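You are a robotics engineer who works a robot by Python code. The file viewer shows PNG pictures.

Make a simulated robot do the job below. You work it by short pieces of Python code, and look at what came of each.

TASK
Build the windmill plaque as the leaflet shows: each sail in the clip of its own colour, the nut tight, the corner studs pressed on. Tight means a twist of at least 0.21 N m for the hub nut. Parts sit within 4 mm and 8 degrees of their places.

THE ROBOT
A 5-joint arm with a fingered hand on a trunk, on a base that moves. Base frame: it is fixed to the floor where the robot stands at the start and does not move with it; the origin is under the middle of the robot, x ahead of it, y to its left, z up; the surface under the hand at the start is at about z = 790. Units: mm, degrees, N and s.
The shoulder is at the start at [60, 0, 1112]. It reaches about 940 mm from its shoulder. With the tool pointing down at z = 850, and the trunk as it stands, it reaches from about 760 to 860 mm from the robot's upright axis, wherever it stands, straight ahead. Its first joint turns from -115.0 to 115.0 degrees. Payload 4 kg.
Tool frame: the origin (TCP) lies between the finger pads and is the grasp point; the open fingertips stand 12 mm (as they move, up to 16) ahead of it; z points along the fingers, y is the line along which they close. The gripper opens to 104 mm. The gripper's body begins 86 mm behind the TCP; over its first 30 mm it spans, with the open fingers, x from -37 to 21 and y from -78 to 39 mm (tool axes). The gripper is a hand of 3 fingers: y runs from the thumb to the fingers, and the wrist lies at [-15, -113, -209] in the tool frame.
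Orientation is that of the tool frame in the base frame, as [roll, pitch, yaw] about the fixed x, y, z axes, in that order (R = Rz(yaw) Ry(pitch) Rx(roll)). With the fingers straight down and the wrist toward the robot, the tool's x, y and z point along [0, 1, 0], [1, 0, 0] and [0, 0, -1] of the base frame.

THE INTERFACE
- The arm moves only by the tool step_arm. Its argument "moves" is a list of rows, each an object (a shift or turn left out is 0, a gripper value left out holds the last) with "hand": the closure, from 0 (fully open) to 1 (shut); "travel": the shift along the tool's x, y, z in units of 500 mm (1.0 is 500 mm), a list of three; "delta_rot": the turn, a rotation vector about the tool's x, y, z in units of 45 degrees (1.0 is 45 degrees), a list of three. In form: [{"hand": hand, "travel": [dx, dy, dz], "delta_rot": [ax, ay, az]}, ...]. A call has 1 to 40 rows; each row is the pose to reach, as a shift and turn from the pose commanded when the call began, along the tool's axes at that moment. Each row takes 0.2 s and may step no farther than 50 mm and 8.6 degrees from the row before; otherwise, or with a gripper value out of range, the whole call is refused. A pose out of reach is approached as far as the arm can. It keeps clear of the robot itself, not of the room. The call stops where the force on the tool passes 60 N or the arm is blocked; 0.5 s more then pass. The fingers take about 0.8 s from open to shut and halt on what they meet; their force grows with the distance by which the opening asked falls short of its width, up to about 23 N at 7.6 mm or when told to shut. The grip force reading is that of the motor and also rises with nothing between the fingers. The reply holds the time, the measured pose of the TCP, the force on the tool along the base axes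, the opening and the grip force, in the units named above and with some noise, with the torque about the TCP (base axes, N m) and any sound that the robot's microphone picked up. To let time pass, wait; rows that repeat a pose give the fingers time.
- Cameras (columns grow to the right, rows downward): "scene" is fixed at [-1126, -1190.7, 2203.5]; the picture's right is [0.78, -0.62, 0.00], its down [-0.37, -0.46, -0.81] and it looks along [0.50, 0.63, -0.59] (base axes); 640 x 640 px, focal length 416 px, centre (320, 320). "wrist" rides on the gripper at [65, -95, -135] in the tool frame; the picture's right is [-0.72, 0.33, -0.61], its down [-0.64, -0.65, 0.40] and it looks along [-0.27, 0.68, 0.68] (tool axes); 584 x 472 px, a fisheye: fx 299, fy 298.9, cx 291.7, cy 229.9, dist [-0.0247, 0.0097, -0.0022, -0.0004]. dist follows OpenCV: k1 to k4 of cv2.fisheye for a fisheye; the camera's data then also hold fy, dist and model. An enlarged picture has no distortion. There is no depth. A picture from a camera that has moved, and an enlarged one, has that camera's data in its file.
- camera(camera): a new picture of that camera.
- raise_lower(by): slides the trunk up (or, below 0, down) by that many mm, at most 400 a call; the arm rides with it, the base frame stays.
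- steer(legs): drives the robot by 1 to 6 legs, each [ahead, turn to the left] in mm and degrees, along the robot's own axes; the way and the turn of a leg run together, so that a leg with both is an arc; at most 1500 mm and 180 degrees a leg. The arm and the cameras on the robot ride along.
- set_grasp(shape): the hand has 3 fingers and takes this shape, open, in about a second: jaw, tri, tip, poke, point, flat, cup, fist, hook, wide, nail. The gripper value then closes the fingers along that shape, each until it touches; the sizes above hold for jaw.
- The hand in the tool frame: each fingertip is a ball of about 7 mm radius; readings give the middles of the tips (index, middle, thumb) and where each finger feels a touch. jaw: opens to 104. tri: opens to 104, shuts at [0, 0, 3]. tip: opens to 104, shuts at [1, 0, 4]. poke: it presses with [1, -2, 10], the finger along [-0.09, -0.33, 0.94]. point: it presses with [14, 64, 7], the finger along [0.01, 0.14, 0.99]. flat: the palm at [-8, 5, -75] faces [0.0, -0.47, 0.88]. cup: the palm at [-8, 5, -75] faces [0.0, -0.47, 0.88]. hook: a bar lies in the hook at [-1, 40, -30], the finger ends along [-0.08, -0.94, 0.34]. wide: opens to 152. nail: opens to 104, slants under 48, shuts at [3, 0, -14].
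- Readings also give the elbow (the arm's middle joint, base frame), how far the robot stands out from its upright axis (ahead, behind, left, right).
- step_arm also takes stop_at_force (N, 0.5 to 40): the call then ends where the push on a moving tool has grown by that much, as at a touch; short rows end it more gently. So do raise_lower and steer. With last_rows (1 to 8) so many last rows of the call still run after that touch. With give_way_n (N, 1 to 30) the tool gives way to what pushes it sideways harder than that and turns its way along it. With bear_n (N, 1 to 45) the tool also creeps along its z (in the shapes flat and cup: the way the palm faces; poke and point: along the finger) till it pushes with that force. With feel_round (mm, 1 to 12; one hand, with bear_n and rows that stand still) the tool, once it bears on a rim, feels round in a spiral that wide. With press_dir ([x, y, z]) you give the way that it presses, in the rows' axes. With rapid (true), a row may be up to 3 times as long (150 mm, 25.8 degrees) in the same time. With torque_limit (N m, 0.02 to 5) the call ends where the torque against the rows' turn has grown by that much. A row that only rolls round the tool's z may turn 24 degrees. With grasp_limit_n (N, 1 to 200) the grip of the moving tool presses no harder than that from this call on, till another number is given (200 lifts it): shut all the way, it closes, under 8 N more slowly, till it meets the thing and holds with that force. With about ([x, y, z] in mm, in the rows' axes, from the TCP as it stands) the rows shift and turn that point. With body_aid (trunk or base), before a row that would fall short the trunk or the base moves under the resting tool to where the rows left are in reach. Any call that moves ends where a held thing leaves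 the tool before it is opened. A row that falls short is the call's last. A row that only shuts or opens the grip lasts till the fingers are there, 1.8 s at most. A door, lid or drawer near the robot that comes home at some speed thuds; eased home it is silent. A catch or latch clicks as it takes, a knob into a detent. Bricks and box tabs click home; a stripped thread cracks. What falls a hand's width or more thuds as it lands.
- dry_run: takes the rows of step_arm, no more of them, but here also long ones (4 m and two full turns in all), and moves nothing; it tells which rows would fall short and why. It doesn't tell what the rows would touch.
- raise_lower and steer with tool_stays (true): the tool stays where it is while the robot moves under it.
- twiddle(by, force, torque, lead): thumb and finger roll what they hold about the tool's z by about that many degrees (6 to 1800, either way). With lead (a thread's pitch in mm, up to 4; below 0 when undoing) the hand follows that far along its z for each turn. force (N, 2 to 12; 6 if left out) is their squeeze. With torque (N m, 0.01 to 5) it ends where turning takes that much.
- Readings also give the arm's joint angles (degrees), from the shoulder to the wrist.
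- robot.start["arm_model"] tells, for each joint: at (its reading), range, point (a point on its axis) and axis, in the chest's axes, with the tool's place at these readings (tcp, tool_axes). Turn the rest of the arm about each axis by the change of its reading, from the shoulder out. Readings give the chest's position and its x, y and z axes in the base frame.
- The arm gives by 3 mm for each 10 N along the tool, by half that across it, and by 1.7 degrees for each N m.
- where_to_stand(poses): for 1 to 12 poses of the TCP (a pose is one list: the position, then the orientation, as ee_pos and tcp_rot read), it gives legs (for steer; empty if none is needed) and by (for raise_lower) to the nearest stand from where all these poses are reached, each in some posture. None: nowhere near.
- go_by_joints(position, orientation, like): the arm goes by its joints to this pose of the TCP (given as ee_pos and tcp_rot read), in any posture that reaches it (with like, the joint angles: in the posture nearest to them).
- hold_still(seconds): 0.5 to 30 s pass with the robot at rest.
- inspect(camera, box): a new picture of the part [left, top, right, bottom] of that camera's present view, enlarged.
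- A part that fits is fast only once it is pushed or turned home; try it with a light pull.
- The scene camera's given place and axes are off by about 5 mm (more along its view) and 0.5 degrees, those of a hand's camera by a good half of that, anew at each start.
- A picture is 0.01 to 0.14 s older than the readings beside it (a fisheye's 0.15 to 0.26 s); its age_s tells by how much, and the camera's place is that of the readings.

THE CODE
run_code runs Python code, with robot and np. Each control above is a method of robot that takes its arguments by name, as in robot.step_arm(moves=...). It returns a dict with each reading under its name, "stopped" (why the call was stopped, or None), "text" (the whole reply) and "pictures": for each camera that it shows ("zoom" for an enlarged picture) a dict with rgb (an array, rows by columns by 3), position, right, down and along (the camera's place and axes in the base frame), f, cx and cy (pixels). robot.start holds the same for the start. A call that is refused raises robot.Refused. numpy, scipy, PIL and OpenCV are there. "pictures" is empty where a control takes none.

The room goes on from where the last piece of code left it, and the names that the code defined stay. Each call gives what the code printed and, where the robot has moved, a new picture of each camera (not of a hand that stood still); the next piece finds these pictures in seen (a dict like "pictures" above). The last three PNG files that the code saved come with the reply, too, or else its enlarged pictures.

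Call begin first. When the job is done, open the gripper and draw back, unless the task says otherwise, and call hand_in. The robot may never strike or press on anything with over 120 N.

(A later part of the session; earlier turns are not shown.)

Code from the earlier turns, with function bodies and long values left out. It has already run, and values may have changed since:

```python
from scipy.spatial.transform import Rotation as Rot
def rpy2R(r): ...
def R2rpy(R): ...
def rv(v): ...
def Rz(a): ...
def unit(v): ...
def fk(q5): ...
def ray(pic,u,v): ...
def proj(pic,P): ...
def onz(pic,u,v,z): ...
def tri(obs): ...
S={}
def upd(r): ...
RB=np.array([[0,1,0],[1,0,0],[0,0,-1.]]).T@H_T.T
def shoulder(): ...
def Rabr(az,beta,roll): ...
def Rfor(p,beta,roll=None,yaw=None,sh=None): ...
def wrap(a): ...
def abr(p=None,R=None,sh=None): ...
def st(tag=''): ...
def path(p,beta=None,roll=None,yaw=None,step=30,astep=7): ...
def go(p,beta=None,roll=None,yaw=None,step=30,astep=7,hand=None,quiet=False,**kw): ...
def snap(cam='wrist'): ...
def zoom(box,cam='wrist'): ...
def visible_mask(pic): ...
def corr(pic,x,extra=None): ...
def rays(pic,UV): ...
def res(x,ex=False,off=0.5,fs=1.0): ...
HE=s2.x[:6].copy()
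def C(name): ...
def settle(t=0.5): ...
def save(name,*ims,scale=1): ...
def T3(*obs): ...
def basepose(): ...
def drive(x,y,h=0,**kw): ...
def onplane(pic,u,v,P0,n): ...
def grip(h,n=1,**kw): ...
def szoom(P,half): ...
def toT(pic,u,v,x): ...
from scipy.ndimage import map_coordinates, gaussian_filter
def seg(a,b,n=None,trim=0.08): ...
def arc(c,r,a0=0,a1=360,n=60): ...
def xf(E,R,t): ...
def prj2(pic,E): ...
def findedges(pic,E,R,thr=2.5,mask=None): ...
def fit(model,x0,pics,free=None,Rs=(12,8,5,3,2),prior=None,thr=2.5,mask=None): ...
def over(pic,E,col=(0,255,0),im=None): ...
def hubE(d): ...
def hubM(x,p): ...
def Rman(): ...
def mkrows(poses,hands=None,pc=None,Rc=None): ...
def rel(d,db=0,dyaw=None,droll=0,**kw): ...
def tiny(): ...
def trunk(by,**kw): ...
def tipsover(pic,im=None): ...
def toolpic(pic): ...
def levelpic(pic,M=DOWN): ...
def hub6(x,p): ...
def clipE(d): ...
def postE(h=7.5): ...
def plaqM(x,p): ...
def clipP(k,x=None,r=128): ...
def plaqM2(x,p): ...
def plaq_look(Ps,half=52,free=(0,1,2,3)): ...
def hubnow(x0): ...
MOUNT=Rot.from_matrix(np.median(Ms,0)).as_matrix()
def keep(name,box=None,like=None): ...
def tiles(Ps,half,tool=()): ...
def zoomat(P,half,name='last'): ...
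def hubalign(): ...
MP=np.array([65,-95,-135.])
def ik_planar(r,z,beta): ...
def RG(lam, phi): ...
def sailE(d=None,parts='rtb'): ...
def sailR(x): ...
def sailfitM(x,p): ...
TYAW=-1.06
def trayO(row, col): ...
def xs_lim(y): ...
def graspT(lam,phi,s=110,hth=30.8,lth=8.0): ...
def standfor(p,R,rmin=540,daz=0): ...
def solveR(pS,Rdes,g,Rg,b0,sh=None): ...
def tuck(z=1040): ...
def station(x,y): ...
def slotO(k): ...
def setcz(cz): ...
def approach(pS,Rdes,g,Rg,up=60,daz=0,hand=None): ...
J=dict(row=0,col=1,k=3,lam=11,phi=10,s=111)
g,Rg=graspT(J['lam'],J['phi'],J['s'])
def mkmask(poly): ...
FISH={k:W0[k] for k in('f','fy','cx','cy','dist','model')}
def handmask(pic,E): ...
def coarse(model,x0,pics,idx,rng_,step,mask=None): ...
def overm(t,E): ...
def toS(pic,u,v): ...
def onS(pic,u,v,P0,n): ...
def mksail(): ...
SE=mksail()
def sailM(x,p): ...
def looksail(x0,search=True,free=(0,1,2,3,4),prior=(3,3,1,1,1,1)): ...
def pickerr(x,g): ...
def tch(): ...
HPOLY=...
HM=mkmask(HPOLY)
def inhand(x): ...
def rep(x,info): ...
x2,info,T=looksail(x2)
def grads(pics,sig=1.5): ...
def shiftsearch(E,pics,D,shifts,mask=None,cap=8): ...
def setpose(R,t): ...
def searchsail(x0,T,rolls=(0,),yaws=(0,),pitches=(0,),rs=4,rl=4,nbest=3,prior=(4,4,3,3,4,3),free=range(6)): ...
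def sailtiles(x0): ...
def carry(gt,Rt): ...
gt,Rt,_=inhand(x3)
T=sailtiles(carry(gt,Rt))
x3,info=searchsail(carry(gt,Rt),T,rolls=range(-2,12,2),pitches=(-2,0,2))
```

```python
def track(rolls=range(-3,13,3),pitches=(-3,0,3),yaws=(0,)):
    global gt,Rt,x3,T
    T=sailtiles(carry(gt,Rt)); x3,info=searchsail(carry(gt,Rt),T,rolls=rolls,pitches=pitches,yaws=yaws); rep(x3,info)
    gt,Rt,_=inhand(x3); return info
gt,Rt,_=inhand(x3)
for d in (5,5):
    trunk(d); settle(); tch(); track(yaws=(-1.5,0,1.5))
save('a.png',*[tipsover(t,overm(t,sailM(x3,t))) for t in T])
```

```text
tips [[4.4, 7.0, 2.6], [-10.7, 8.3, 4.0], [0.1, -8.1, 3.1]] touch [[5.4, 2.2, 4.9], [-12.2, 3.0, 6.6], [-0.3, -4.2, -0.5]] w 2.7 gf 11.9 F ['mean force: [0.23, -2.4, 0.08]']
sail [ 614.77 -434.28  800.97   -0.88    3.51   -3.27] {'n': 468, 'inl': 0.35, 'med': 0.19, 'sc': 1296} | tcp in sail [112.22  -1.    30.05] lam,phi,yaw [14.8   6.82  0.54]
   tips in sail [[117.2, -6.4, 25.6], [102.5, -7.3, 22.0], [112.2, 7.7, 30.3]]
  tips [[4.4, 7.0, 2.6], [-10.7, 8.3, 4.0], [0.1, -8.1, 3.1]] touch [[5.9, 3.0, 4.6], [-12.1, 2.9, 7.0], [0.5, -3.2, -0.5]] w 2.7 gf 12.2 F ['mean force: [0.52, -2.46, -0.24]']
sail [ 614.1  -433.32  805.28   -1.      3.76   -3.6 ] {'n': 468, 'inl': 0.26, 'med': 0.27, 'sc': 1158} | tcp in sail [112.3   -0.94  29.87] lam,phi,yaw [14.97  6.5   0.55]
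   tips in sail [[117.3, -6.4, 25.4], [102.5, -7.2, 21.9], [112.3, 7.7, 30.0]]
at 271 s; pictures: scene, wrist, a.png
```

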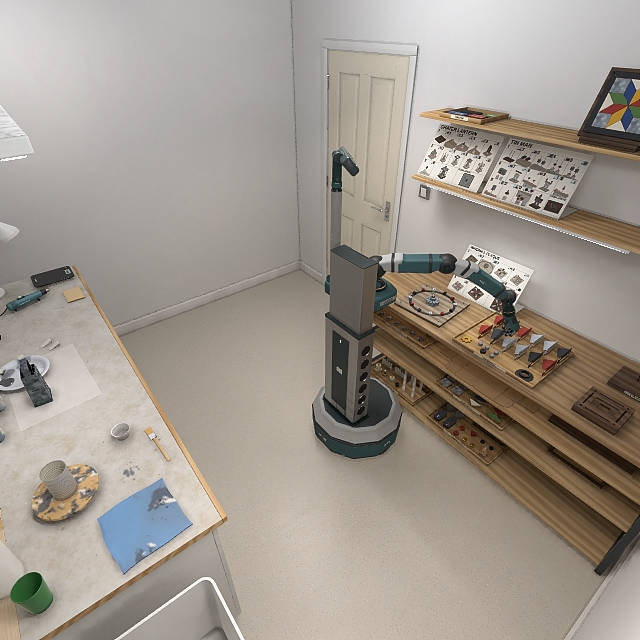

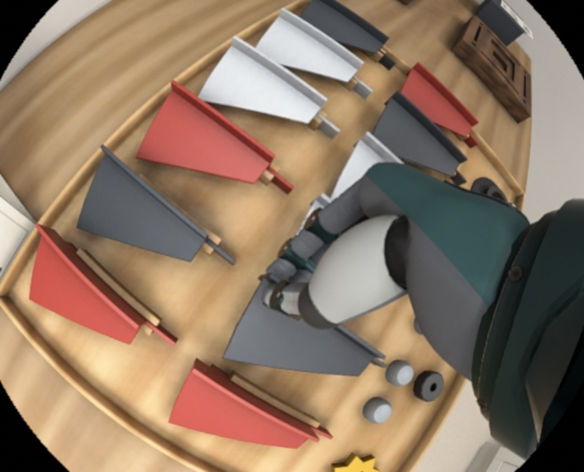

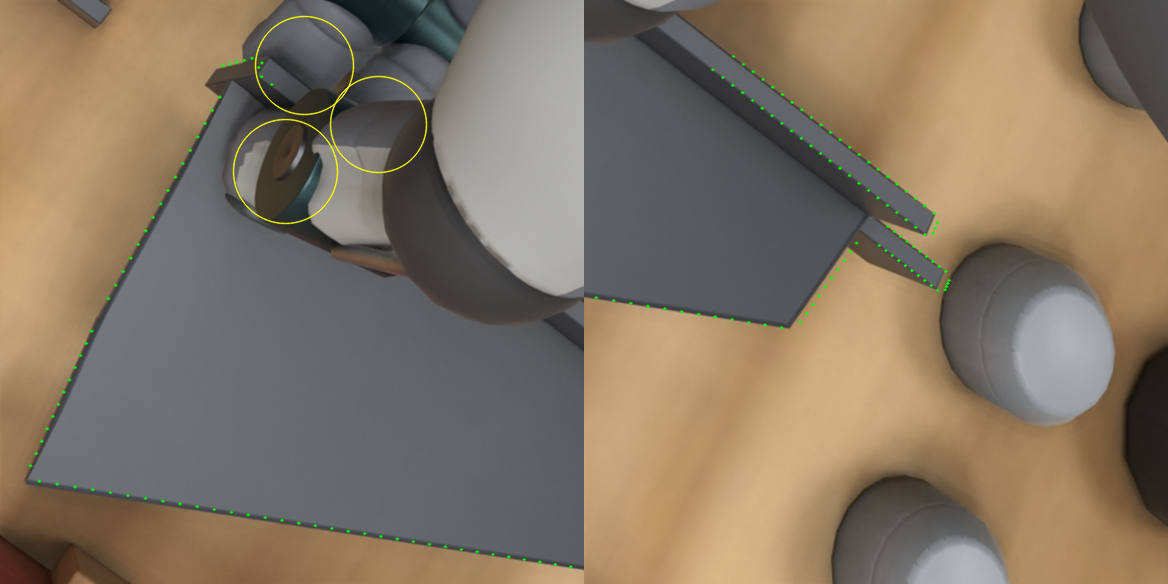

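```python
for d in (7,8):
    trunk(d); settle(); tch(); track(rolls=range(-3,25,3),yaws=(-3,-1.5,0,1.5,3))
save('a.png',*[tipsover(t,overm(t,sailM(x3,t))) for t in T])
```

```text
tips [[4.4, 7.0, 2.6], [-10.7, 8.3, 4.0], [0.1, -8.1, 3.1]] touch [[5.5, 2.5, 4.8], [-11.9, 3.1, 7.9], [-0.6, -3.3, -0.3]] w 2.7 gf 12.1 F ['mean force: [-0.49, -2.27, -1.26]']
sail [ 617.63 -433.41  805.36    0.05    4.47   -7.47] {'n': 468, 'inl': 0.31, 'med': 0.38, 'sc': 1285} | tcp in sail [112.19  -1.51  29.23] lam,phi,yaw [15.64  2.61 -0.6 ]
   tips in sail [[116.8, -7.1, 24.5], [101.7, -7.7, 22.0], [112.4, 7.2, 29.3]]
  tips [[4.4, 6.3, 3.2], [-10.8, 7.6, 4.1], [-1.2, -7.9, 1.2]] touch [[4.7, 2.6, 5.2], [-10.9, 3.2, 6.5], [-0.3, -3.8, -0.2]] w 2.7 gf 12.1 F ['mean force: [-2.35, -1.09, -2.48]']
sail [ 620.67 -431.98  803.24   -0.04    6.08  -11.89] {'n': 468, 'inl': 0.32, 'med': 0.4, 'sc': 1251} | tcp in sail [112.77  -1.54  29.61] lam,phi,yaw [17.25 -1.82 -1.04]
   tips in sail [[116.9, -6.5, 24.3], [101.7, -7.1, 23.5], [111.8, 6.3, 31.2]]
at 274 s; pictures: scene, wrist, a.png
```

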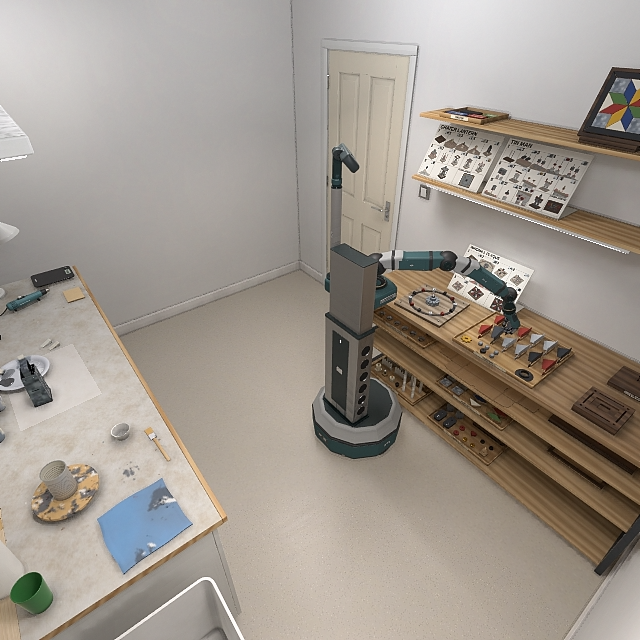

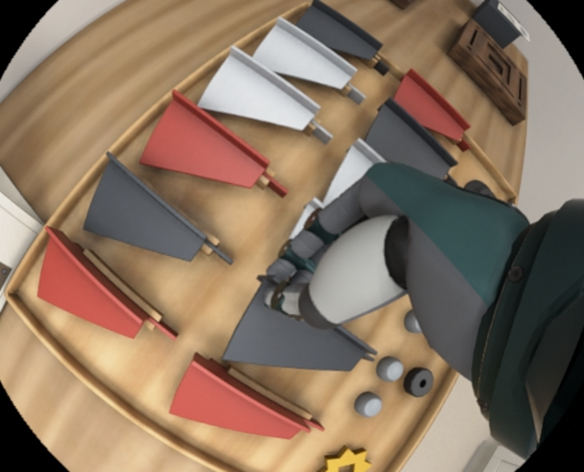

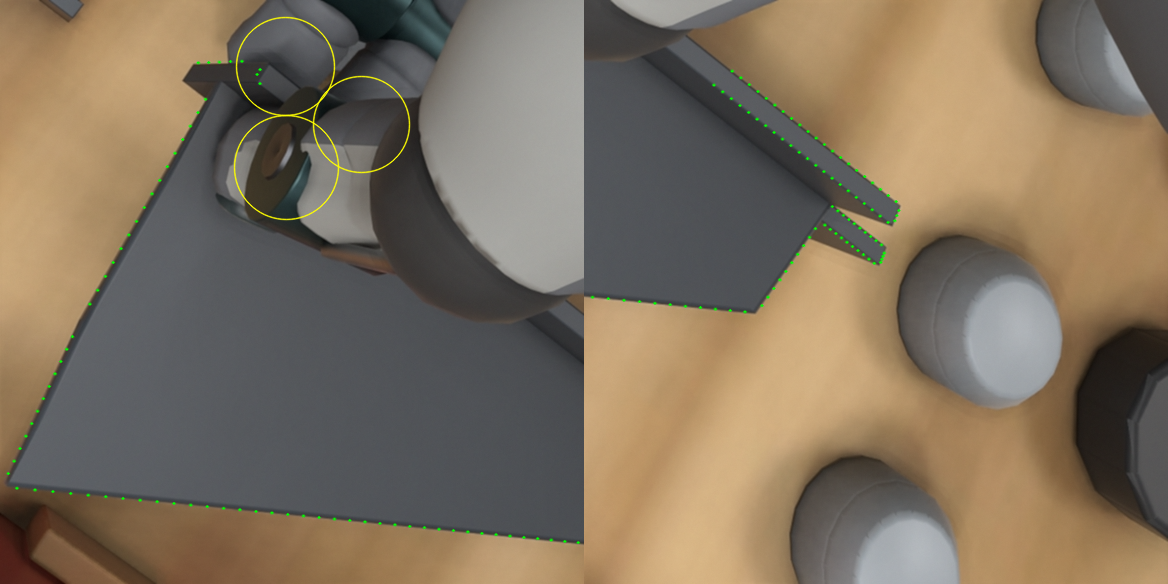

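```python
for d in (-10,-10,-7,-4):
    trunk(d,stop_at_force=6); s_=S['r']['stopped']; settle(); tch(); track(rolls=(-3,0,3),pitches=(0,2,4,6),yaws=(-1,0,1))
    if s_: break
save('a.png',*[tipsover(t,overm(t,sailM(x3,t))) for t in T])
```

```text
tips [[4.4, 6.3, 3.2], [-10.8, 7.6, 4.1], [-0.8, -8.2, 2.1]] touch [[5.3, 2.4, 4.8], [-12.2, 4.2, 7.8], [0.0, -4.0, 0.0]] w 2.8 gf 11.5 F ['mean force: [1.62, -2.49, -0.01]']
sail [ 617.79 -431.74  804.46   -0.49    5.69   -7.23] {'n': 468, 'inl': 0.3, 'med': 0.39, 'sc': 1311} | tcp in sail [111.93  -1.79  29.07] lam,phi,yaw [16.8   2.88  0.03]
   tips in sail [[116.6, -6.6, 24.1], [101.5, -7.5, 22.1], [111.1, 6.6, 29.9]]
  tips [[4.4, 6.3, 3.2], [-10.8, 7.6, 4.1], [-0.8, -8.2, 2.1]] touch [[5.4, 2.2, 4.4], [-12.1, 2.8, 7.0], [0.3, -3.9, -0.3]] w 2.9 gf 11.8 F ['mean force: [1.14, -2.58, 0.9]']
sail [ 615.71 -433.01  800.12   -0.83    4.93   -5.09] {'n': 468, 'inl': 0.32, 'med': 0.32, 'sc': 1219} | tcp in sail [111.88  -1.88  28.69] lam,phi,yaw [16.04  4.87  0.57]
   tips in sail [[116.8, -6.6, 23.8], [101.7, -7.6, 21.2], [110.9, 6.5, 29.6]]
  tips [[4.4, 6.3, 3.2], [-10.9, 7.2, 3.9], [1.0, -8.3, 2.3]] touch [[4.6, 2.1, 4.9], [-12.2, 3.2, 8.5], [0.5, -4.9, 1.0]] w 2.9 gf 11.4 F ['mean force: [2.26, -2.18, 1.84]']
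sail [ 614.15 -432.93  800.19   -1.09    4.25   -0.66] {'n': 468, 'inl': 0.38, 'med': 0.14, 'sc': 1332} | tcp in sail [111.82  -1.6   30.46] lam,phi,yaw [15.51  9.4   1.15]
   tips in sail [[117.1, -6.2, 26.0], [102.2, -7.1, 22.5], [112.5, 7.0, 31.5]]
  tips [[5.9, 5.8, 3.5], [-11.7, 5.9, 4.0], [-1.0, -8.7, 2.6]] touch [[6.2, 1.0, 5.6], [-13.3, 2.1, 8.2], [0.6, -4.6, -0.8]] w 2.2 gf 12.0 F ['mean force: [0.7, -0.97, 2.35]']
sail [ 611.69 -430.97  796.14   -1.17    4.3    -0.06] {'n': 468, 'inl': 0.31, 'med': 0.27, 'sc': 1243} | tcp in sail [112.91  -2.03  30.92] lam,phi,yaw [15.49  9.92  1.18]
   tips in sail [[119.7, -6.0, 26.6], [102.5, -6.3, 23.1], [111.6, 7.0, 31.5]]
at 280 s; pictures: scene, wrist, a.png
```

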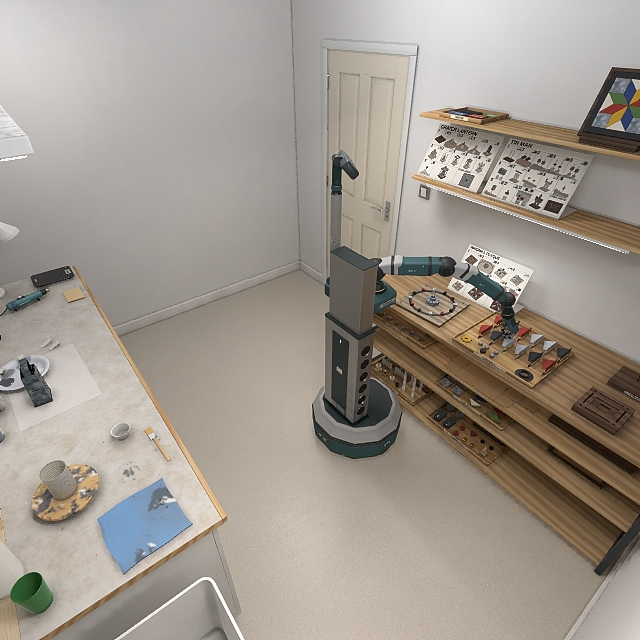

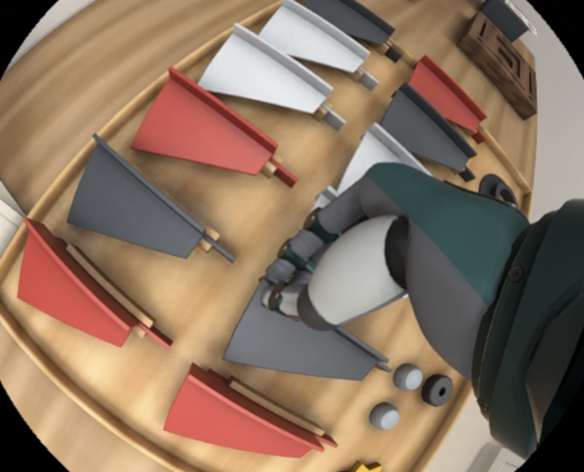

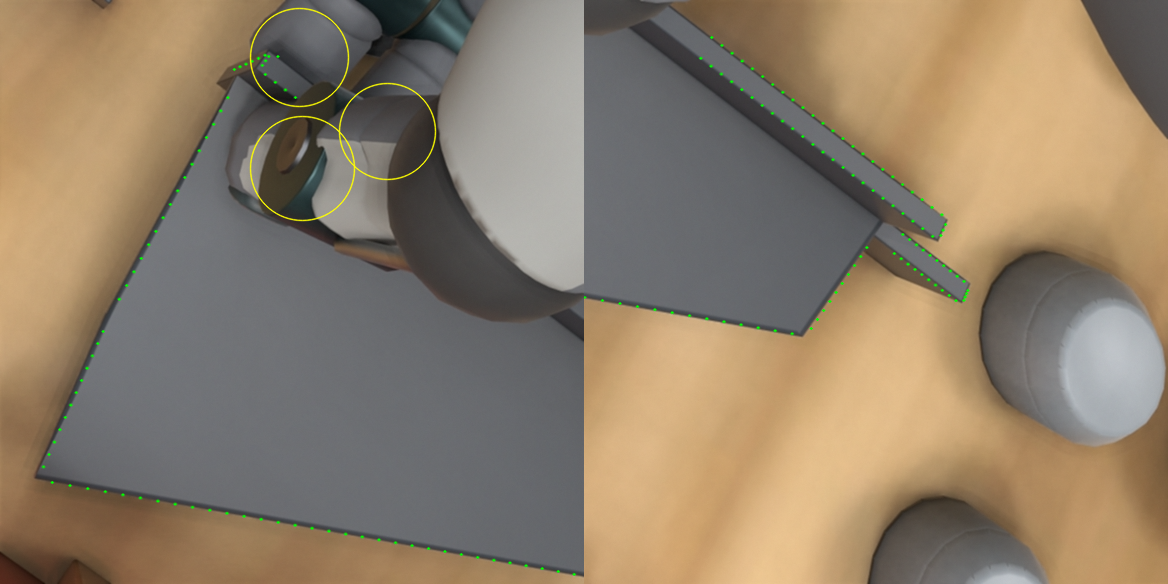

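```python
grip(0.87,3); settle(); tch()
xT=np.array([612.9,-434.4,796.5,-1.06,-1.5,0])
def lookT(x0,**kw):
    global T
    T=sailtiles(x0); x,info=searchsail(x0,T,**kw); rep(x,info); return x
x2=lookT(xT,rolls=(0,2,4))
for i in range(6):
    trunk(-1.2,stop_at_force=2); s_=S['r']['stopped']; settle(); tch(); x2=lookT(xT,rolls=(0,2))
    if S['r'].get('touch') and any(t is not None for t in S['r']['touch']): break
save('a.png',*[tipsover(t,overm(t,sailM(x2,t))) for t in T])
```

```text
tips [[6.6, 13.4, 4.4], [-11.5, 13.6, 4.8], [-0.3, -13.6, 2.7]] touch [None, [-12.3, 33.9, 0.6], None] w 13.3 gf 0.1 F ['mean force: [-0.04, 0.59, 0.42]']
sail [ 612.43 -432.13  796.28   -1.19   -1.72   -0.16] {'n': 468, 'inl': 0.34, 'med': 0.26, 'sc': 1322} | tcp in sail [112.76  -3.06  29.05] lam,phi,yaw [9.22 9.79 0.03]
   tips in sail [[121.0, -12.9, 20.2], [103.2, -12.9, 16.7], [111.8, 10.2, 32.9]]
trunk t 282.9 p [ 724.3 -436.7  826.5] abr [-49.    14.75 -42.76   0.06] F [0.8 2.  1. ] T [-0.05  0.   -0.04] w 14.1 gf 0.1 q [48.5 75.  46.5 43.7 42.7] base [175.4  72.6  -0.5] cz 1159.7 STOP: the force on the tool changed by as much as was asked; the commanded pose is now the measured one
  tips [[6.6, 13.4, 4.4], [-10.9, 13.1, 2.8], [-0.3, -13.6, 2.7]] touch [None, [-12.7, 34.2, 0.5], None] w 14.1 gf 0.0 F ['mean force: [-0.31, 0.95, 1.13]']
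sail [ 612.35 -432.2   796.14   -1.21   -1.7    -0.14] {'n': 468, 'inl': 0.34, 'med': 0.26, 'sc': 1323} | tcp in sail [112.71  -3.35  29.22] lam,phi,yaw [9.24 9.8  0.04]
   tips in sail [[120.9, -13.1, 20.4], [103.4, -13.6, 18.9], [111.7, 9.9, 33.1]]
at 283 s; pictures: scene, wrist, a.png
```

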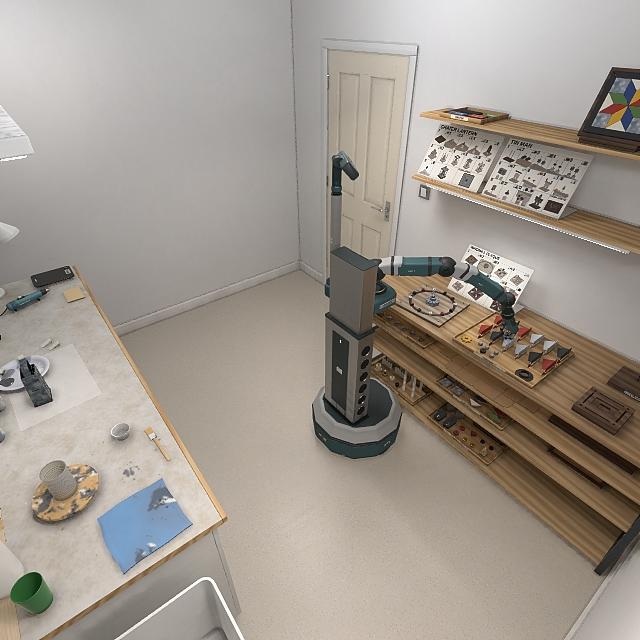

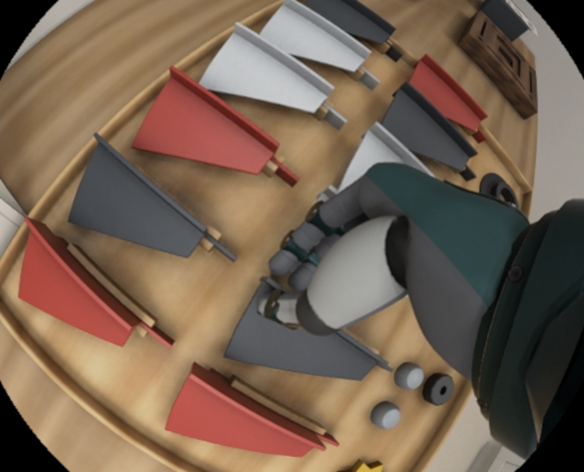

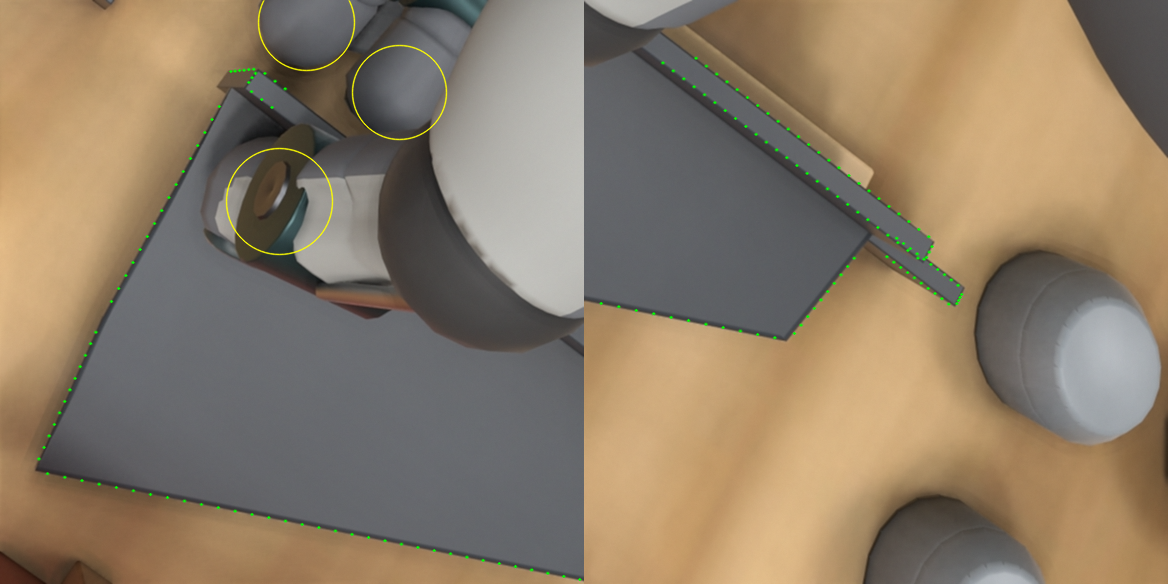

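```python
trunk(25); settle()
J.update(lam=15,phi=13.5,s=78)
g,Rg=graspT(J['lam'],J['phi'],J['s'])
x2=lookT(xT,rolls=(0,2)); o,R,e=pickerr(x2,g)
p,b,r,pe=solveR(o+[0,0,25],R,g,Rg,20); print(p,b,r,pe); go(p,b,r); settle()
x2=lookT(xT,rolls=(0,2)); o,R,e=pickerr(x2,g); print(e)
if abs(e[1])>0.8: rel(R@[e[0],e[1],0]); settle()
trunk(e[2]+1,stop_at_force=2); settle(); tch(); x2=lookT(xT,rolls=(0,2))
for i in range(6):
    trunk(-1.3,stop_at_force=3); s_=S['r']['stopped']; settle(); tch(); x2=lookT(xT,rolls=(0,2))
    t=S['r'].get('touch')
    if s_ or (t and t[2] is not None): break
save('a.png',*[tipsover(t,overm(t,sailM(x2,t))) for t in T])
```

```text
sail [ 613.7  -432.64  796.09   -1.23   -1.62    0.05] {'n': 468, 'inl': 0.34, 'med': 0.19, 'sc': 1264} | tcp in sail [112.54  -4.33  53.94] lam,phi,yaw [ 9.36 10.02  0.07]
   tips in sail [[120.8, -14.2, 45.1], [103.4, -14.0, 42.5], [111.5, 9.0, 57.7]]
[ 691.93 -434.67  851.18] 19.842159789216897 -42.05153160946441 -0.3589017498784088
go t 285.8 p [ 691.1 -433.3  852.1] abr [-50.89  19.95 -42.06  -0.02] F [-0.7 -0.4 -0.1] T [-0.01  0.    0.01] w 13.3 gf 0.1 q [50.5 66.  65.9 28.1 42.1] base [175.4  72.6  -0.5] cz 1185.9  
sail [ 612.64 -432.34  796.61   -1.08   -2.27    0.15] {'n': 468, 'inl': 0.35, 'med': 0.18, 'sc': 1214} | tcp in sail [79.31 -2.02 55.38] lam,phi,yaw [12.58 13.25 -0.73]
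   tips in sail [[87.8, -12.5, 47.6], [70.6, -12.0, 44.0], [78.5, 11.5, 58.4]]
[ -1.34  -0.23 -24.65]
  tips [[6.6, 13.4, 4.4], [-11.0, 13.0, 4.1], [-0.3, -13.6, 2.7]] touch None w 13.3 gf 0.1 F ['mean force: [0.32, -0.11, 0.23]']
sail [ 612.42 -432.94  796.3    -0.92   -1.35    0.17] {'n': 468, 'inl': 0.29, 'med': 0.37, 'sc': 1157} | tcp in sail [79.4  -1.54 32.47] lam,phi,yaw [13.6  13.33 -0.67]
   tips in sail [[87.9, -12.2, 24.9], [70.6, -11.7, 21.2], [78.6, 12.0, 35.2]]
  tips [[6.6, 13.4, 4.4], [-11.0, 13.0, 4.1], [-0.3, -13.6, 2.7]] touch None w 13.3 gf 0.0 F ['mean force: [-0.06, -0.34, -0.21]']
sail [ 612.11 -432.61  796.61   -0.87   -1.27    0.29] {'n': 468, 'inl': 0.29, 'med': 0.35, 'sc': 1165} | tcp in sail [79.38 -1.58 31.29] lam,phi,yaw [13.55 13.34 -0.68]
   tips in sail [[87.8, -12.2, 23.7], [70.6, -11.8, 20.1], [78.6, 12.0, 34.1]]
  tips [[6.6, 13.4, 4.4], [-11.0, 13.0, 4.1], [-0.3, -13.6, 2.7]] touch [None, [-11.9, 11.1, 10.0], None] w 13.7 gf 0.0 F ['mean force: [0.06, -0.27, 0.28]']
sail [ 612.56 -431.99  796.14   -1.11   -1.48    0.26] {'n': 468, 'inl': 0.28, 'med': 0.35, 'sc': 1201} | tcp in sail [79.62 -1.45 29.91] lam,phi,yaw [13.42 13.42 -0.58]
   tips in sail [[88.1, -12.1, 22.3], [70.9, -11.6, 18.6], [78.8, 12.1, 32.7]]
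  tips [[6.6, 13.4, 4.4], [-10.4, 14.1, 3.9], [-0.3, -13.6, 2.7]] touch [None, [-12.6, 11.0, 10.2], None] w 13.1 gf 0.0 F ['mean force: [0.86, -1.44, 1.39]']
sail [ 612.48 -431.96  795.87   -1.07   -1.42    0.25] {'n': 468, 'inl': 0.26, 'med': 0.38, 'sc': 1177} | tcp in sail [79.43 -1.63 29.89] lam,phi,yaw [13.55 13.44 -0.56]
   tips in sail [[87.9, -12.3, 22.3], [71.3, -12.9, 18.5], [78.6, 11.9, 32.7]]
  tips [[6.6, 13.4, 4.4], [-10.2, 14.1, 3.9], [-0.3, -13.6, 2.7]] touch [None, [-11.6, 9.8, 8.7], None] w 13.9 gf 0.0 F ['mean force: [-0.01, -1.91, 3.49]']
sail [ 612.16 -432.46  796.55   -1.09   -1.51    0.27] {'n': 468, 'inl': 0.27, 'med': 0.36, 'sc': 1175} | tcp in sail [79.2  -1.75 28.38] lam,phi,yaw [13.49 13.44 -0.52]
   tips in sail [[87.7, -12.4, 20.8], [71.3, -13.1, 17.1], [78.3, 11.8, 31.2]]
  tips [[6.6, 13.4, 4.4], [-11.1, 13.5, 4.3], [-0.9, -15.4, 2.6]] touch [None, [-11.9, 9.2, 9.6], [-1.2, -9.5, 7.2]] w 13.1 gf 0.1 F ['mean force: [0.98, -1.14, 4.79]']
sail [ 612.06 -432.54  795.93   -1.04   -1.74   -0.24] {'n': 468, 'inl': 0.29, 'med': 0.3, 'sc': 1159} | tcp in sail [79.27 -2.04 27.53] lam,phi,yaw [13.5  12.93 -0.47]
   tips in sail [[87.7, -12.6, 19.9], [70.4, -12.6, 16.0], [77.7, 13.1, 31.0]]
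at 295 s; pictures: scene, wrist, a.png
```

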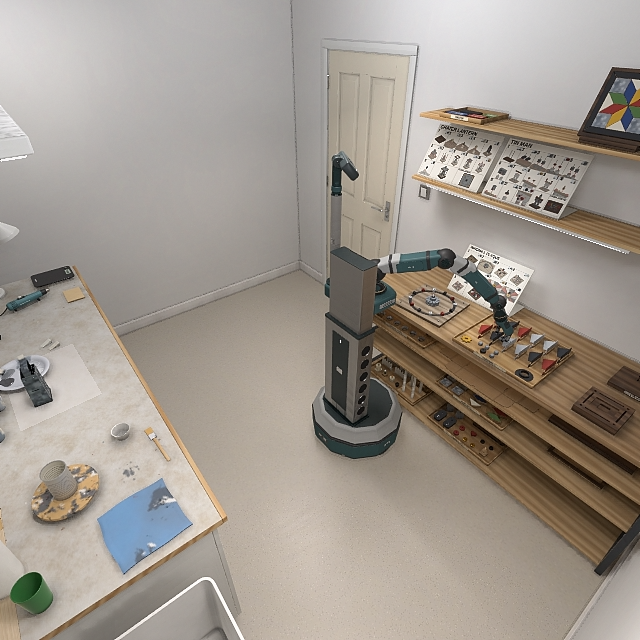

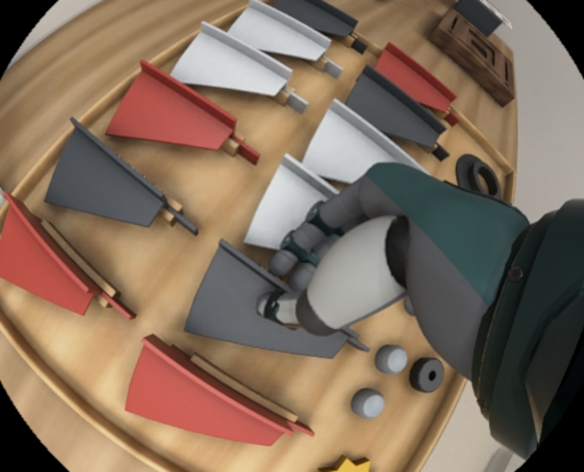

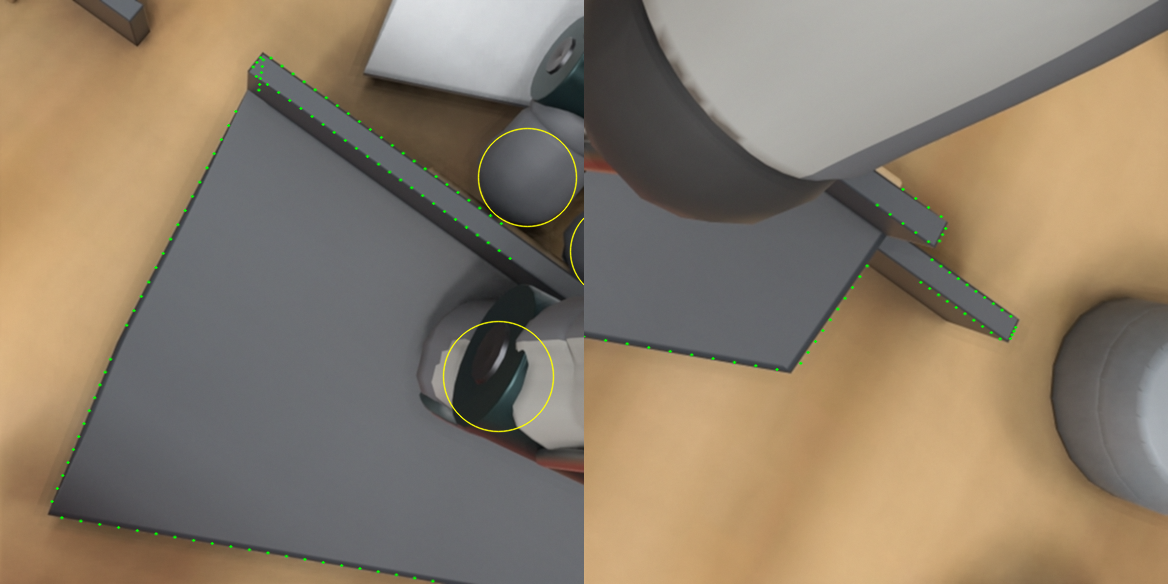

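```python
trunk(2.2); settle(); tch(); x2=lookT(xT,rolls=(0,2))
grip(1.0,1,grasp_limit_n=7); grip(1.0,3); settle(); tch()
x3=lookT(xT,rolls=(0,2,4,6)); gt,Rt,_=inhand(x3)
for d in (5,5,6):
    trunk(d); settle(); tch(); track(rolls=range(-3,13,3),yaws=(-1.5,0,1.5))
save('a.png',*[tipsover(t,overm(t,sailM(x3,t))) for t in T])
```

```text
tips [[6.6, 13.4, 4.4], [-11.9, 14.0, 3.6], [-0.9, -15.4, 2.6]] touch [None, [-13.3, 35.2, 0.1], None] w 13.5 gf 0.1 F ['mean force: [0.3, 0.15, 1.91]']
sail [ 613.39 -433.18  795.91   -1.06   -1.5     0.23] {'n': 468, 'inl': 0.27, 'med': 0.4, 'sc': 1188} | tcp in sail [79.15 -1.16 28.49] lam,phi,yaw [13.6  13.49 -0.48]
   tips in sail [[87.7, -11.8, 20.9], [69.6, -12.5, 17.1], [77.5, 14.0, 31.9]]
  tips [[5.9, 6.5, 4.4], [-11.2, 14.3, 3.7], [-0.6, -10.2, 2.9]] touch [[6.6, 2.7, 6.7], [-13.8, 11.4, 11.4], [-1.8, -7.4, 7.0]] w 6.8 gf 5.1 F ['mean force: [-0.19, -0.61, 3.01]']
sail [ 612.44 -432.39  795.37   -0.81   -2.21   -1.01] {'n': 468, 'inl': 0.27, 'med': 0.34, 'sc': 1137} | tcp in sail [79.59 -1.59 28.61] lam,phi,yaw [12.9  12.21 -0.83]
   tips in sail [[86.7, -5.8, 23.3], [70.4, -13.0, 17.2], [78.8, 8.9, 30.0]]
  tips [[6.0, 8.1, 3.9], [-10.5, 11.5, 2.8], [-1.9, -8.3, 2.2]] touch [[5.1, 2.8, 6.1], None, [-1.8, -3.9, 0.0]] w 7.2 gf 3.5 F ['mean force: [0.13, -0.6, -0.17]']
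sail [ 612.25 -434.12  795.83   -0.64   -0.11   -1.66] {'n': 468, 'inl': 0.31, 'med': 0.21, 'sc': 1165} | tcp in sail [80.45 -0.77 31.71] lam,phi,yaw [15.07 11.51 -0.58]
   tips in sail [[87.6, -6.9, 26.4], [71.4, -10.3, 22.9], [78.5, 7.8, 32.4]]
  tips [[6.0, 8.1, 3.9], [-10.5, 11.5, 2.8], [-1.9, -8.3, 2.2]] touch [[5.3, 3.7, 6.0], None, [-1.4, -3.8, -0.3]] w 7.2 gf 3.4 F ['mean force: [0.11, -0.69, 0.51]']
sail [ 612.61 -432.28  800.93   -0.59    0.23   -0.68] {'n': 468, 'inl': 0.31, 'med': 0.17, 'sc': 1130} | tcp in sail [80.05 -0.82 32.02] lam,phi,yaw [15.3  12.51 -0.47]
   tips in sail [[87.3, -7.0, 26.9], [71.2, -10.4, 23.1], [78.0, 7.7, 32.6]]
  tips [[6.0, 8.1, 3.9], [-10.5, 11.5, 2.8], [-1.9, -8.3, 2.2]] touch [[4.5, 3.3, 5.6], None, [-0.5, -4.3, -1.0]] w 7.2 gf 3.2 F ['mean force: [0.26, -0.52, 0.0]']
sail [ 611.35 -435.77  809.89   -0.21   -1.48    1.26] {'n': 468, 'inl': 0.32, 'med': 0.25, 'sc': 1250} | tcp in sail [79.93 -0.97 30.69] lam,phi,yaw [13.54 14.39 -1.33]
   tips in sail [[87.3, -7.0, 25.6], [71.3, -10.2, 21.2], [78.0, 7.6, 31.5]]
at 303 s; pictures: scene, wrist, a.png
```

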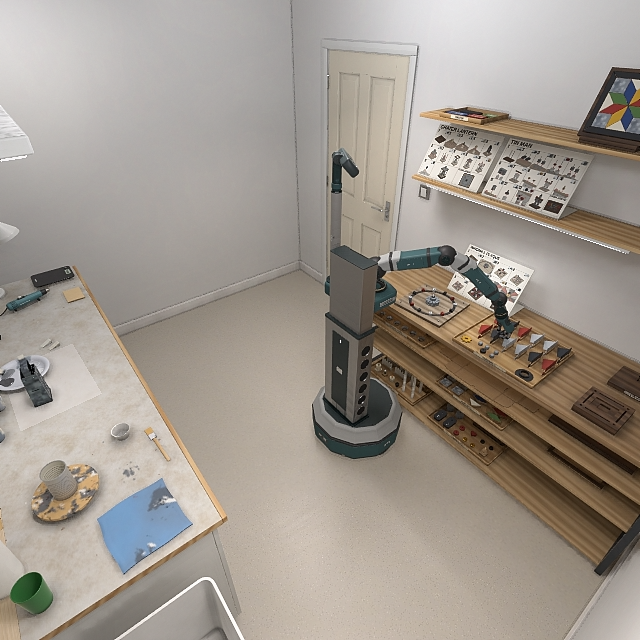

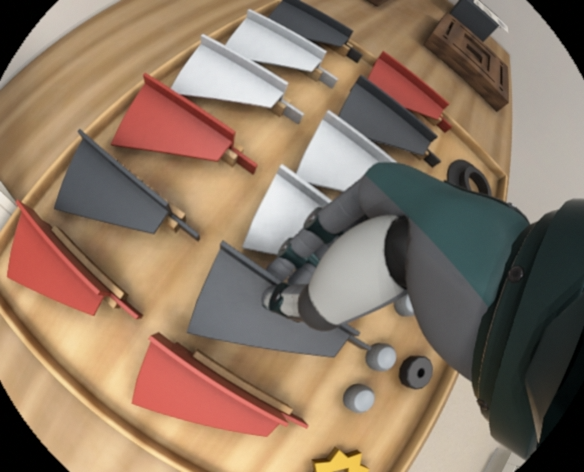

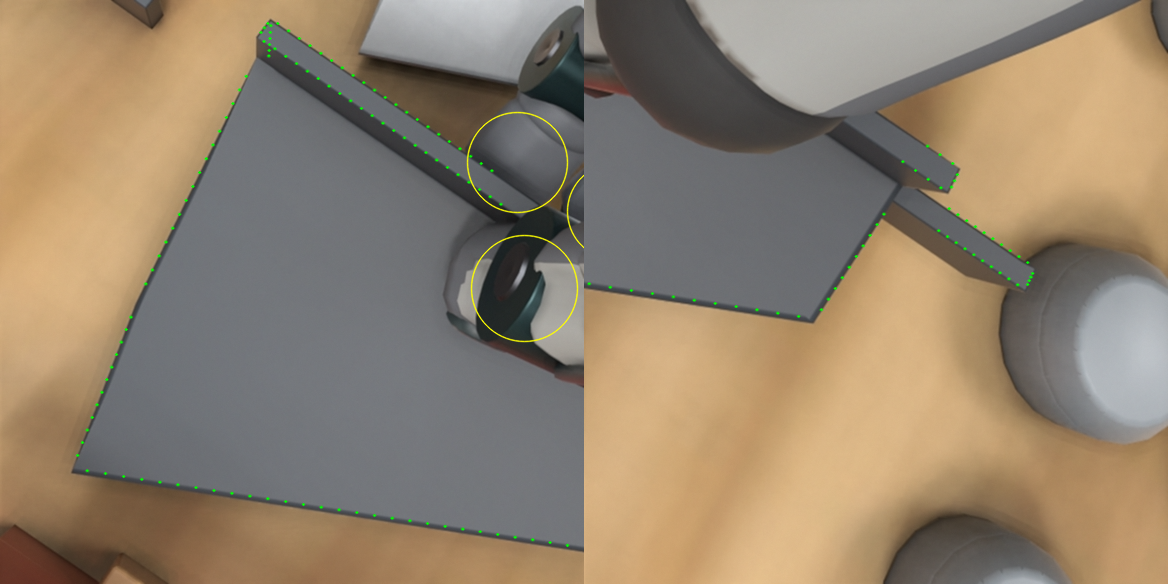

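```python
trunk(-6,stop_at_force=3); settle(); tch()
grip(1.0,1,grasp_limit_n=8); grip(1.0,3); settle(); tch(); track(rolls=range(-3,10,3),yaws=(-1.5,0,1.5))
save('a.png',*[tipsover(t,overm(t,sailM(x3,t))) for t in T])
```

```text
tips [[6.0, 8.1, 3.9], [-10.5, 11.5, 2.8], [-1.9, -8.3, 2.2]] touch [[3.8, 2.8, 6.0], None, [0.1, -3.6, -1.1]] w 7.2 gf 3.4 F ['mean force: [-0.54, -0.54, -0.38]']
  tips [[6.6, 6.9, 3.9], [-10.5, 11.5, 2.8], [-1.2, -9.3, 3.3]] touch [[6.0, 2.8, 5.4], None, [-0.8, -3.7, -1.2]] w 4.5 gf 3.7 F ['mean force: [-0.38, -0.93, 0.45]']
sail [ 612.75 -432.26  800.41   -0.59   -0.8    -1.46] {'n': 468, 'inl': 0.3, 'med': 0.29, 'sc': 1176} | tcp in sail [80.11 -1.44 31.5 ] lam,phi,yaw [14.33 11.68 -0.67]
   tips in sail [[87.8, -6.4, 26.7], [71.1, -10.9, 22.5], [78.9, 8.4, 31.8]]
at 306 s; pictures: scene, wrist, a.png
```

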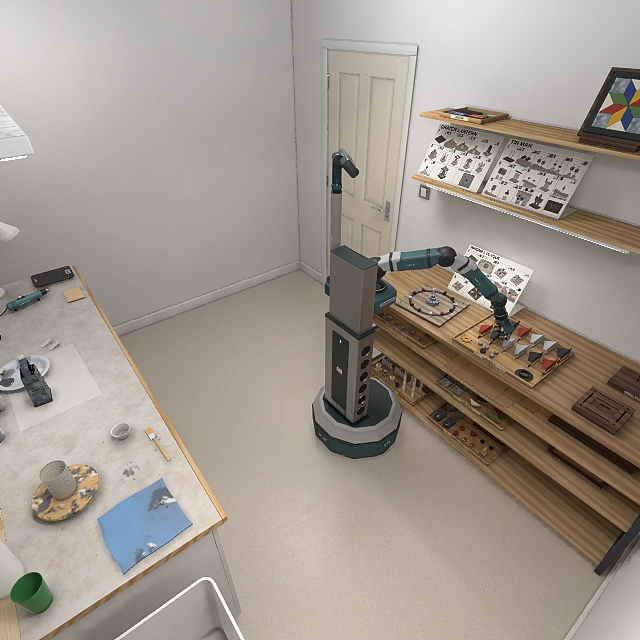

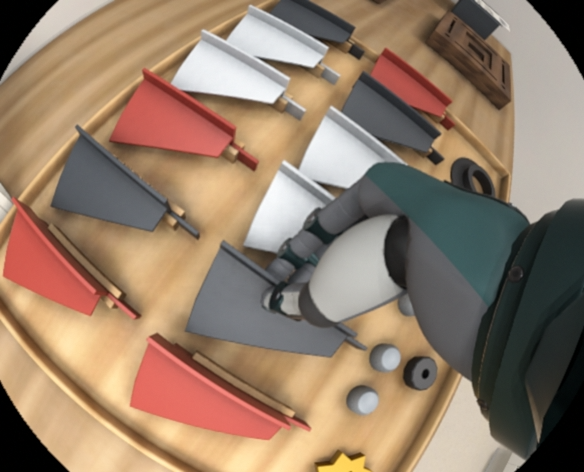

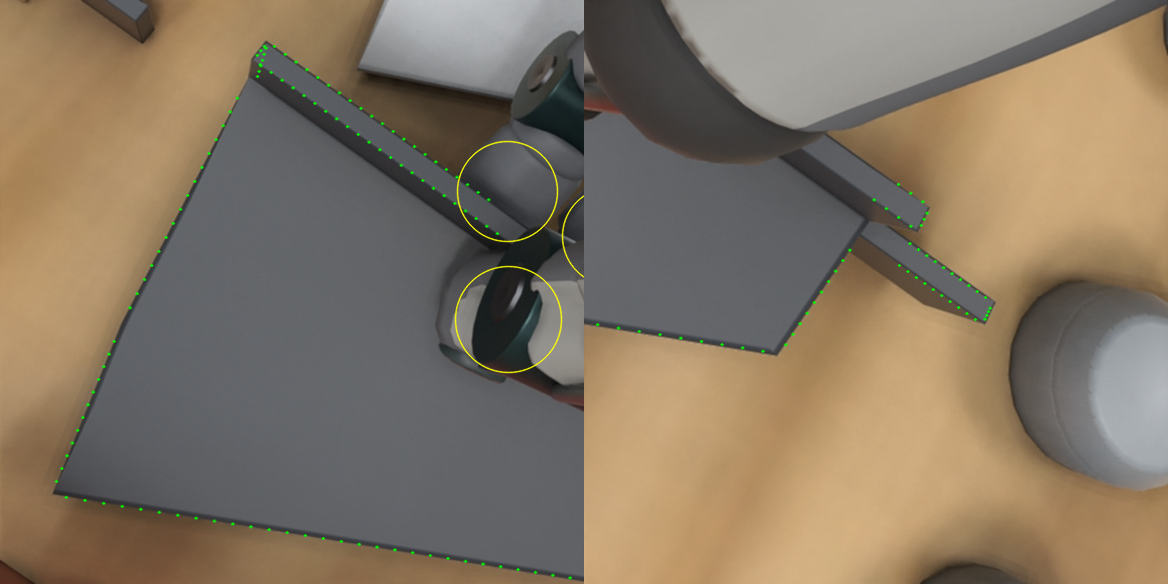

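```python
trunk(-7,stop_at_force=2); settle(); tch()
grip(0.87,3); settle(); trunk(45); settle(); x2=lookT(xT,rolls=(0,2))
def graspT(lam,phi,s=88,hth=33.0,lth=7.6):
    R=RG(lam,phi); return np.array([s,lth,hth])-R@np.array([0,-8.3,2.8]),R
def trayO(row,col):
    return np.array([607.9,-722.6,796.4])+Rz(TYAW)@np.array([135.0*row,72.4*(5-col),0])
print(trayO(0,1))
for lam in (25,28,31):
  print('lam',lam)
  for phi in (-20,-10,0,10,15,20,25,30,35,40):
    g,Rg=graspT(lam,phi); out=[]
    for row in (0,1):
        sf=standfor(trayO(row,3)+Rz(TYAW)@g,Rz(TYAW)@Rg,rmin=0); out.append('%d/%d:%d'%(sf['az'],sf['beta'],sf['r']))
    o2=[]
    for k in range(12):
        o,R=slotO(k); sf=standfor(o+R@g,R@Rg,rmin=0); o2.append('%5d'%sf['r'] if 0<sf['r']<700 else '    -')
    # visibility of the tab
    cam=dict(FISH); Rc=Rg@rv(HE[3:])@MOUNT; cam.update(position=g+Rg@(MP+HE[:3]),right=Rc[:,0],down=Rc[:,1],along=Rc[:,2])
    uv=proj(cam,[[0,0,15],[25,0,38],[25,18,21]]).astype(int)
    print('%3d'%phi,''.join(o2),out,HM[uv[:,1].clip(0,471),uv[:,0].clip(0,583)],cam['position'])
tiny()
```

```text
tips [[6.6, 6.9, 3.9], [-10.5, 11.5, 2.8], [-1.2, -9.3, 3.3]] touch [[6.2, 3.9, 5.4], None, [-1.1, -4.4, 1.0]] w 4.4 gf 3.0 F ['mean force: [0.27, -0.91, 0.93]']
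sail [ 612.38 -432.39  797.59   -1.12   -2.     -0.66] {'n': 468, 'inl': 0.32, 'med': 0.18, 'sc': 1170} | tcp in sail [80.63 -3.48 74.76] lam,phi,yaw [13.05 12.47 -0.54]
   tips in sail [[88.3, -15.5, 66.1], [70.6, -15.2, 63.2], [80.3, 11.2, 78.2]]
[ 613.26 -433.05  796.4 ]
lam 25
-20     -    -    -  419  290  299  554    -    -  614  601    - ['52/-31:932', '52/-31:1163'] [0 1 0] [202.4   66.52 157.67]
-10     -    -  617  378  325  422    -    -  633  543  600    - ['68/-26:1484', '68/-26:1881'] [0 0 0] [179.02  66.52 175.64]
code35:24: RuntimeWarning: invalid value encountered in arccos
  e=180-np.degrees(np.arccos((L1**2+L2**2-D**2)/(2*L1*L2))); a=np.degrees(np.arctan2(r,z))-np.degrees(np.arccos((L1**2+D**2-L2**2)/(2*L1*D)))
  0     -    -  464  372  415    -    -  696  512  524  685    - ['88/-25:0', '88/-25:0'] [0 0 0] [152.87  66.52 189.28]
 10     -  542  408  417  649    -    -  529  485  577    -    - ['-70/26:1188', '-70/26:1565'] [0 0 0] [124.74  66.52 198.16]
 15     -  481  401  459    -    -    -  503  493  629    -    - ['-62/28:822', '-62/28:1096'] [0 0 0] [110.21  66.52 200.74]
 20   679  442  401  510    -    -  649  495  511  693    -    - ['-54/31:646', '-54/31:871'] [0 0 0] [ 95.5   66.52 202.04]
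 25   588  415  405  569    -    -  610  496  533    -    -    - ['-48/34:544', '-48/34:743'] [0 0 0] [ 80.74  66.52 202.05]
 30   527  395  410  633    -    -  590  503  558    -    -    - ['-44/38:477', '-44/38:660'] [0 0 0] [ 66.04  66.52 200.77]
 35   484  379  416    -    -    -  582  513  583    -    -    - ['-40/42:429', '-40/42:602'] [0 0 0] [ 51.5   66.52 198.22]
 40   450  367  421    -    -    -  580  525  608    -    -    - ['-37/46:393', '-37/46:559'] [0 0 0] [ 37.24  66.52 194.41]
lam 28
-20     -    -    -  392  281  306  625    -    -  607  611    - ['56/-33:1018', '56/-33:1271'] [0 1 0] [201.27  74.62 154.57]
-10     -    -  579  362  319  434    -    -  624  550  617    - ['70/-29:1672', '70/-29:2120'] [0 0 0] [178.44  74.62 172.39]
  0     -    -  452  360  404    -    -    -  524  536  697    - ['88/-28:0', '88/-28:0'] [0 0 0] [152.87  74.62 185.98]
 10     -  550  399  396  595    -    -  552  497  579    -    - ['-72/29:1332', '-72/29:1755'] [0 0 0] [125.32  74.62 194.92]
 15     -  487  389  429    -    -    -  524  502  621    -    - ['-65/31:911', '-65/31:1214'] [0 0 0] [111.06  74.62 197.55]
 20     -  445  386  469    -    -  698  512  516  673    -    - ['-58/33:707', '-58/33:953'] [0 0 0] [ 96.63  74.62 198.94]
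 25   626  415  386  515    -    -  648  510  534    -    -    - ['-52/36:588', '-52/36:803'] [0 0 0] [ 82.14  74.62 199.06]
 30   557  393  389  565    -    -  622  514  554    -    -    - ['-47/40:511', '-47/40:706'] [0 0 0] [ 67.69  74.62 197.91]
 35   507  376  392  618    -    -  608  522  576    -    -    - ['-43/43:456', '-43/43:639'] [0 0 0] [ 53.39  74.62 195.52]
 40   469  362  396  672    -    -  602  531  598    -    -    - ['-40/47:416', '-40/47:589'] [0 0 0] [ 39.36  74.62 191.88]
lam 31
-20     -    -    -  370  274  313    -    -    -  604  623    - ['59/-36:1113', '59/-36:1390'] [0 0 0] [200.    82.54 151.07]
-10     -    -  547  348  313  445    -    -  620  558  634    - ['72/-32:1874', '72/-32:2377'] [0 0 0] [177.8   82.54 168.73]
  0     -    -  440  348  392    -    -    -  536  548    -    - ['88/-31:0', '88/-31:0'] [0 0 0] [152.87  82.54 182.26]
 10     -  556  390  378  552    -    -  575  510  583    -    - ['-74/32:1486', '-74/32:1957'] [0 0 0] [125.96  82.54 191.26]
 15     -  493  379  404  686    -    -  545  512  618    -    - ['-67/34:1008', '-67/34:1342'] [0 0 0] [112.02  82.54 193.96]
 20     -  449  373  435    -    -    -  530  522  660    -    - ['-61/36:774', '-61/36:1043'] [0 0 0] [ 97.9   82.54 195.44]
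 25   668  417  371  472    -    -  690  525  537    -    -    - ['-55/39:638', '-55/39:870'] [0 0 0] [ 83.71  82.54 195.69]
 30   590  393  371  512    -    -  656  527  554    -    -    - ['-51/42:549', '-51/42:758'] [0 0 0] [ 69.55  82.54 194.7 ]
 35   534  375  373  554    -    -  637  532  573    -    -    - ['-47/45:487', '-47/45:681'] [0 0 0] [ 55.52  82.54 192.47]
 40   492  359  375  597    -    -  627  539  592    -    -    - ['-44/48:441', '-44/48:624'] [0 0 0] [ 41.75  82.54 189.03]
at 311 s; pictures: scene, wrist, n.png
```

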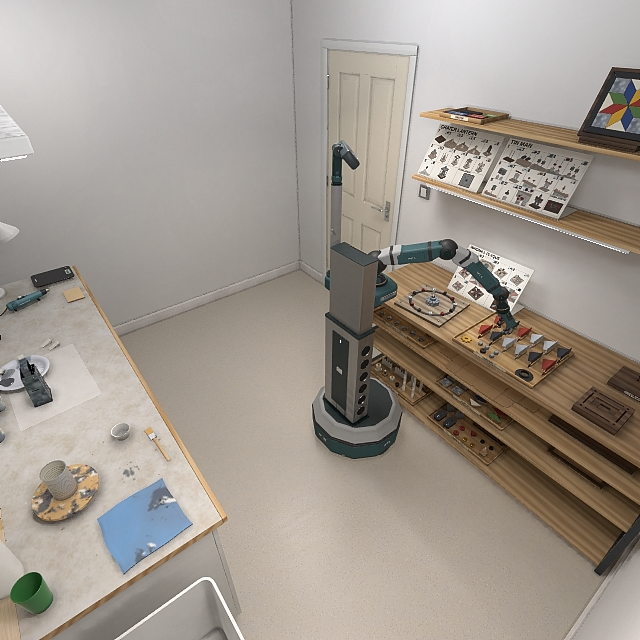

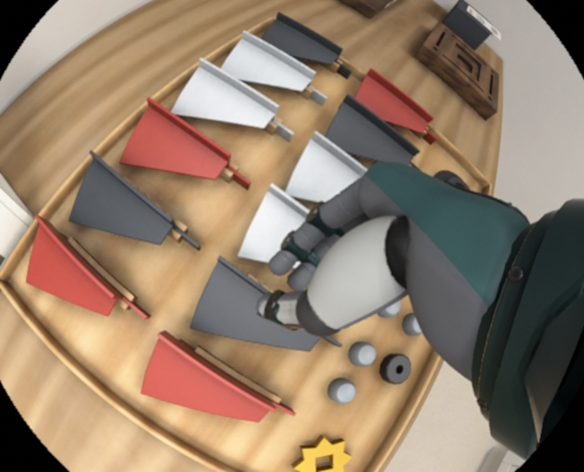

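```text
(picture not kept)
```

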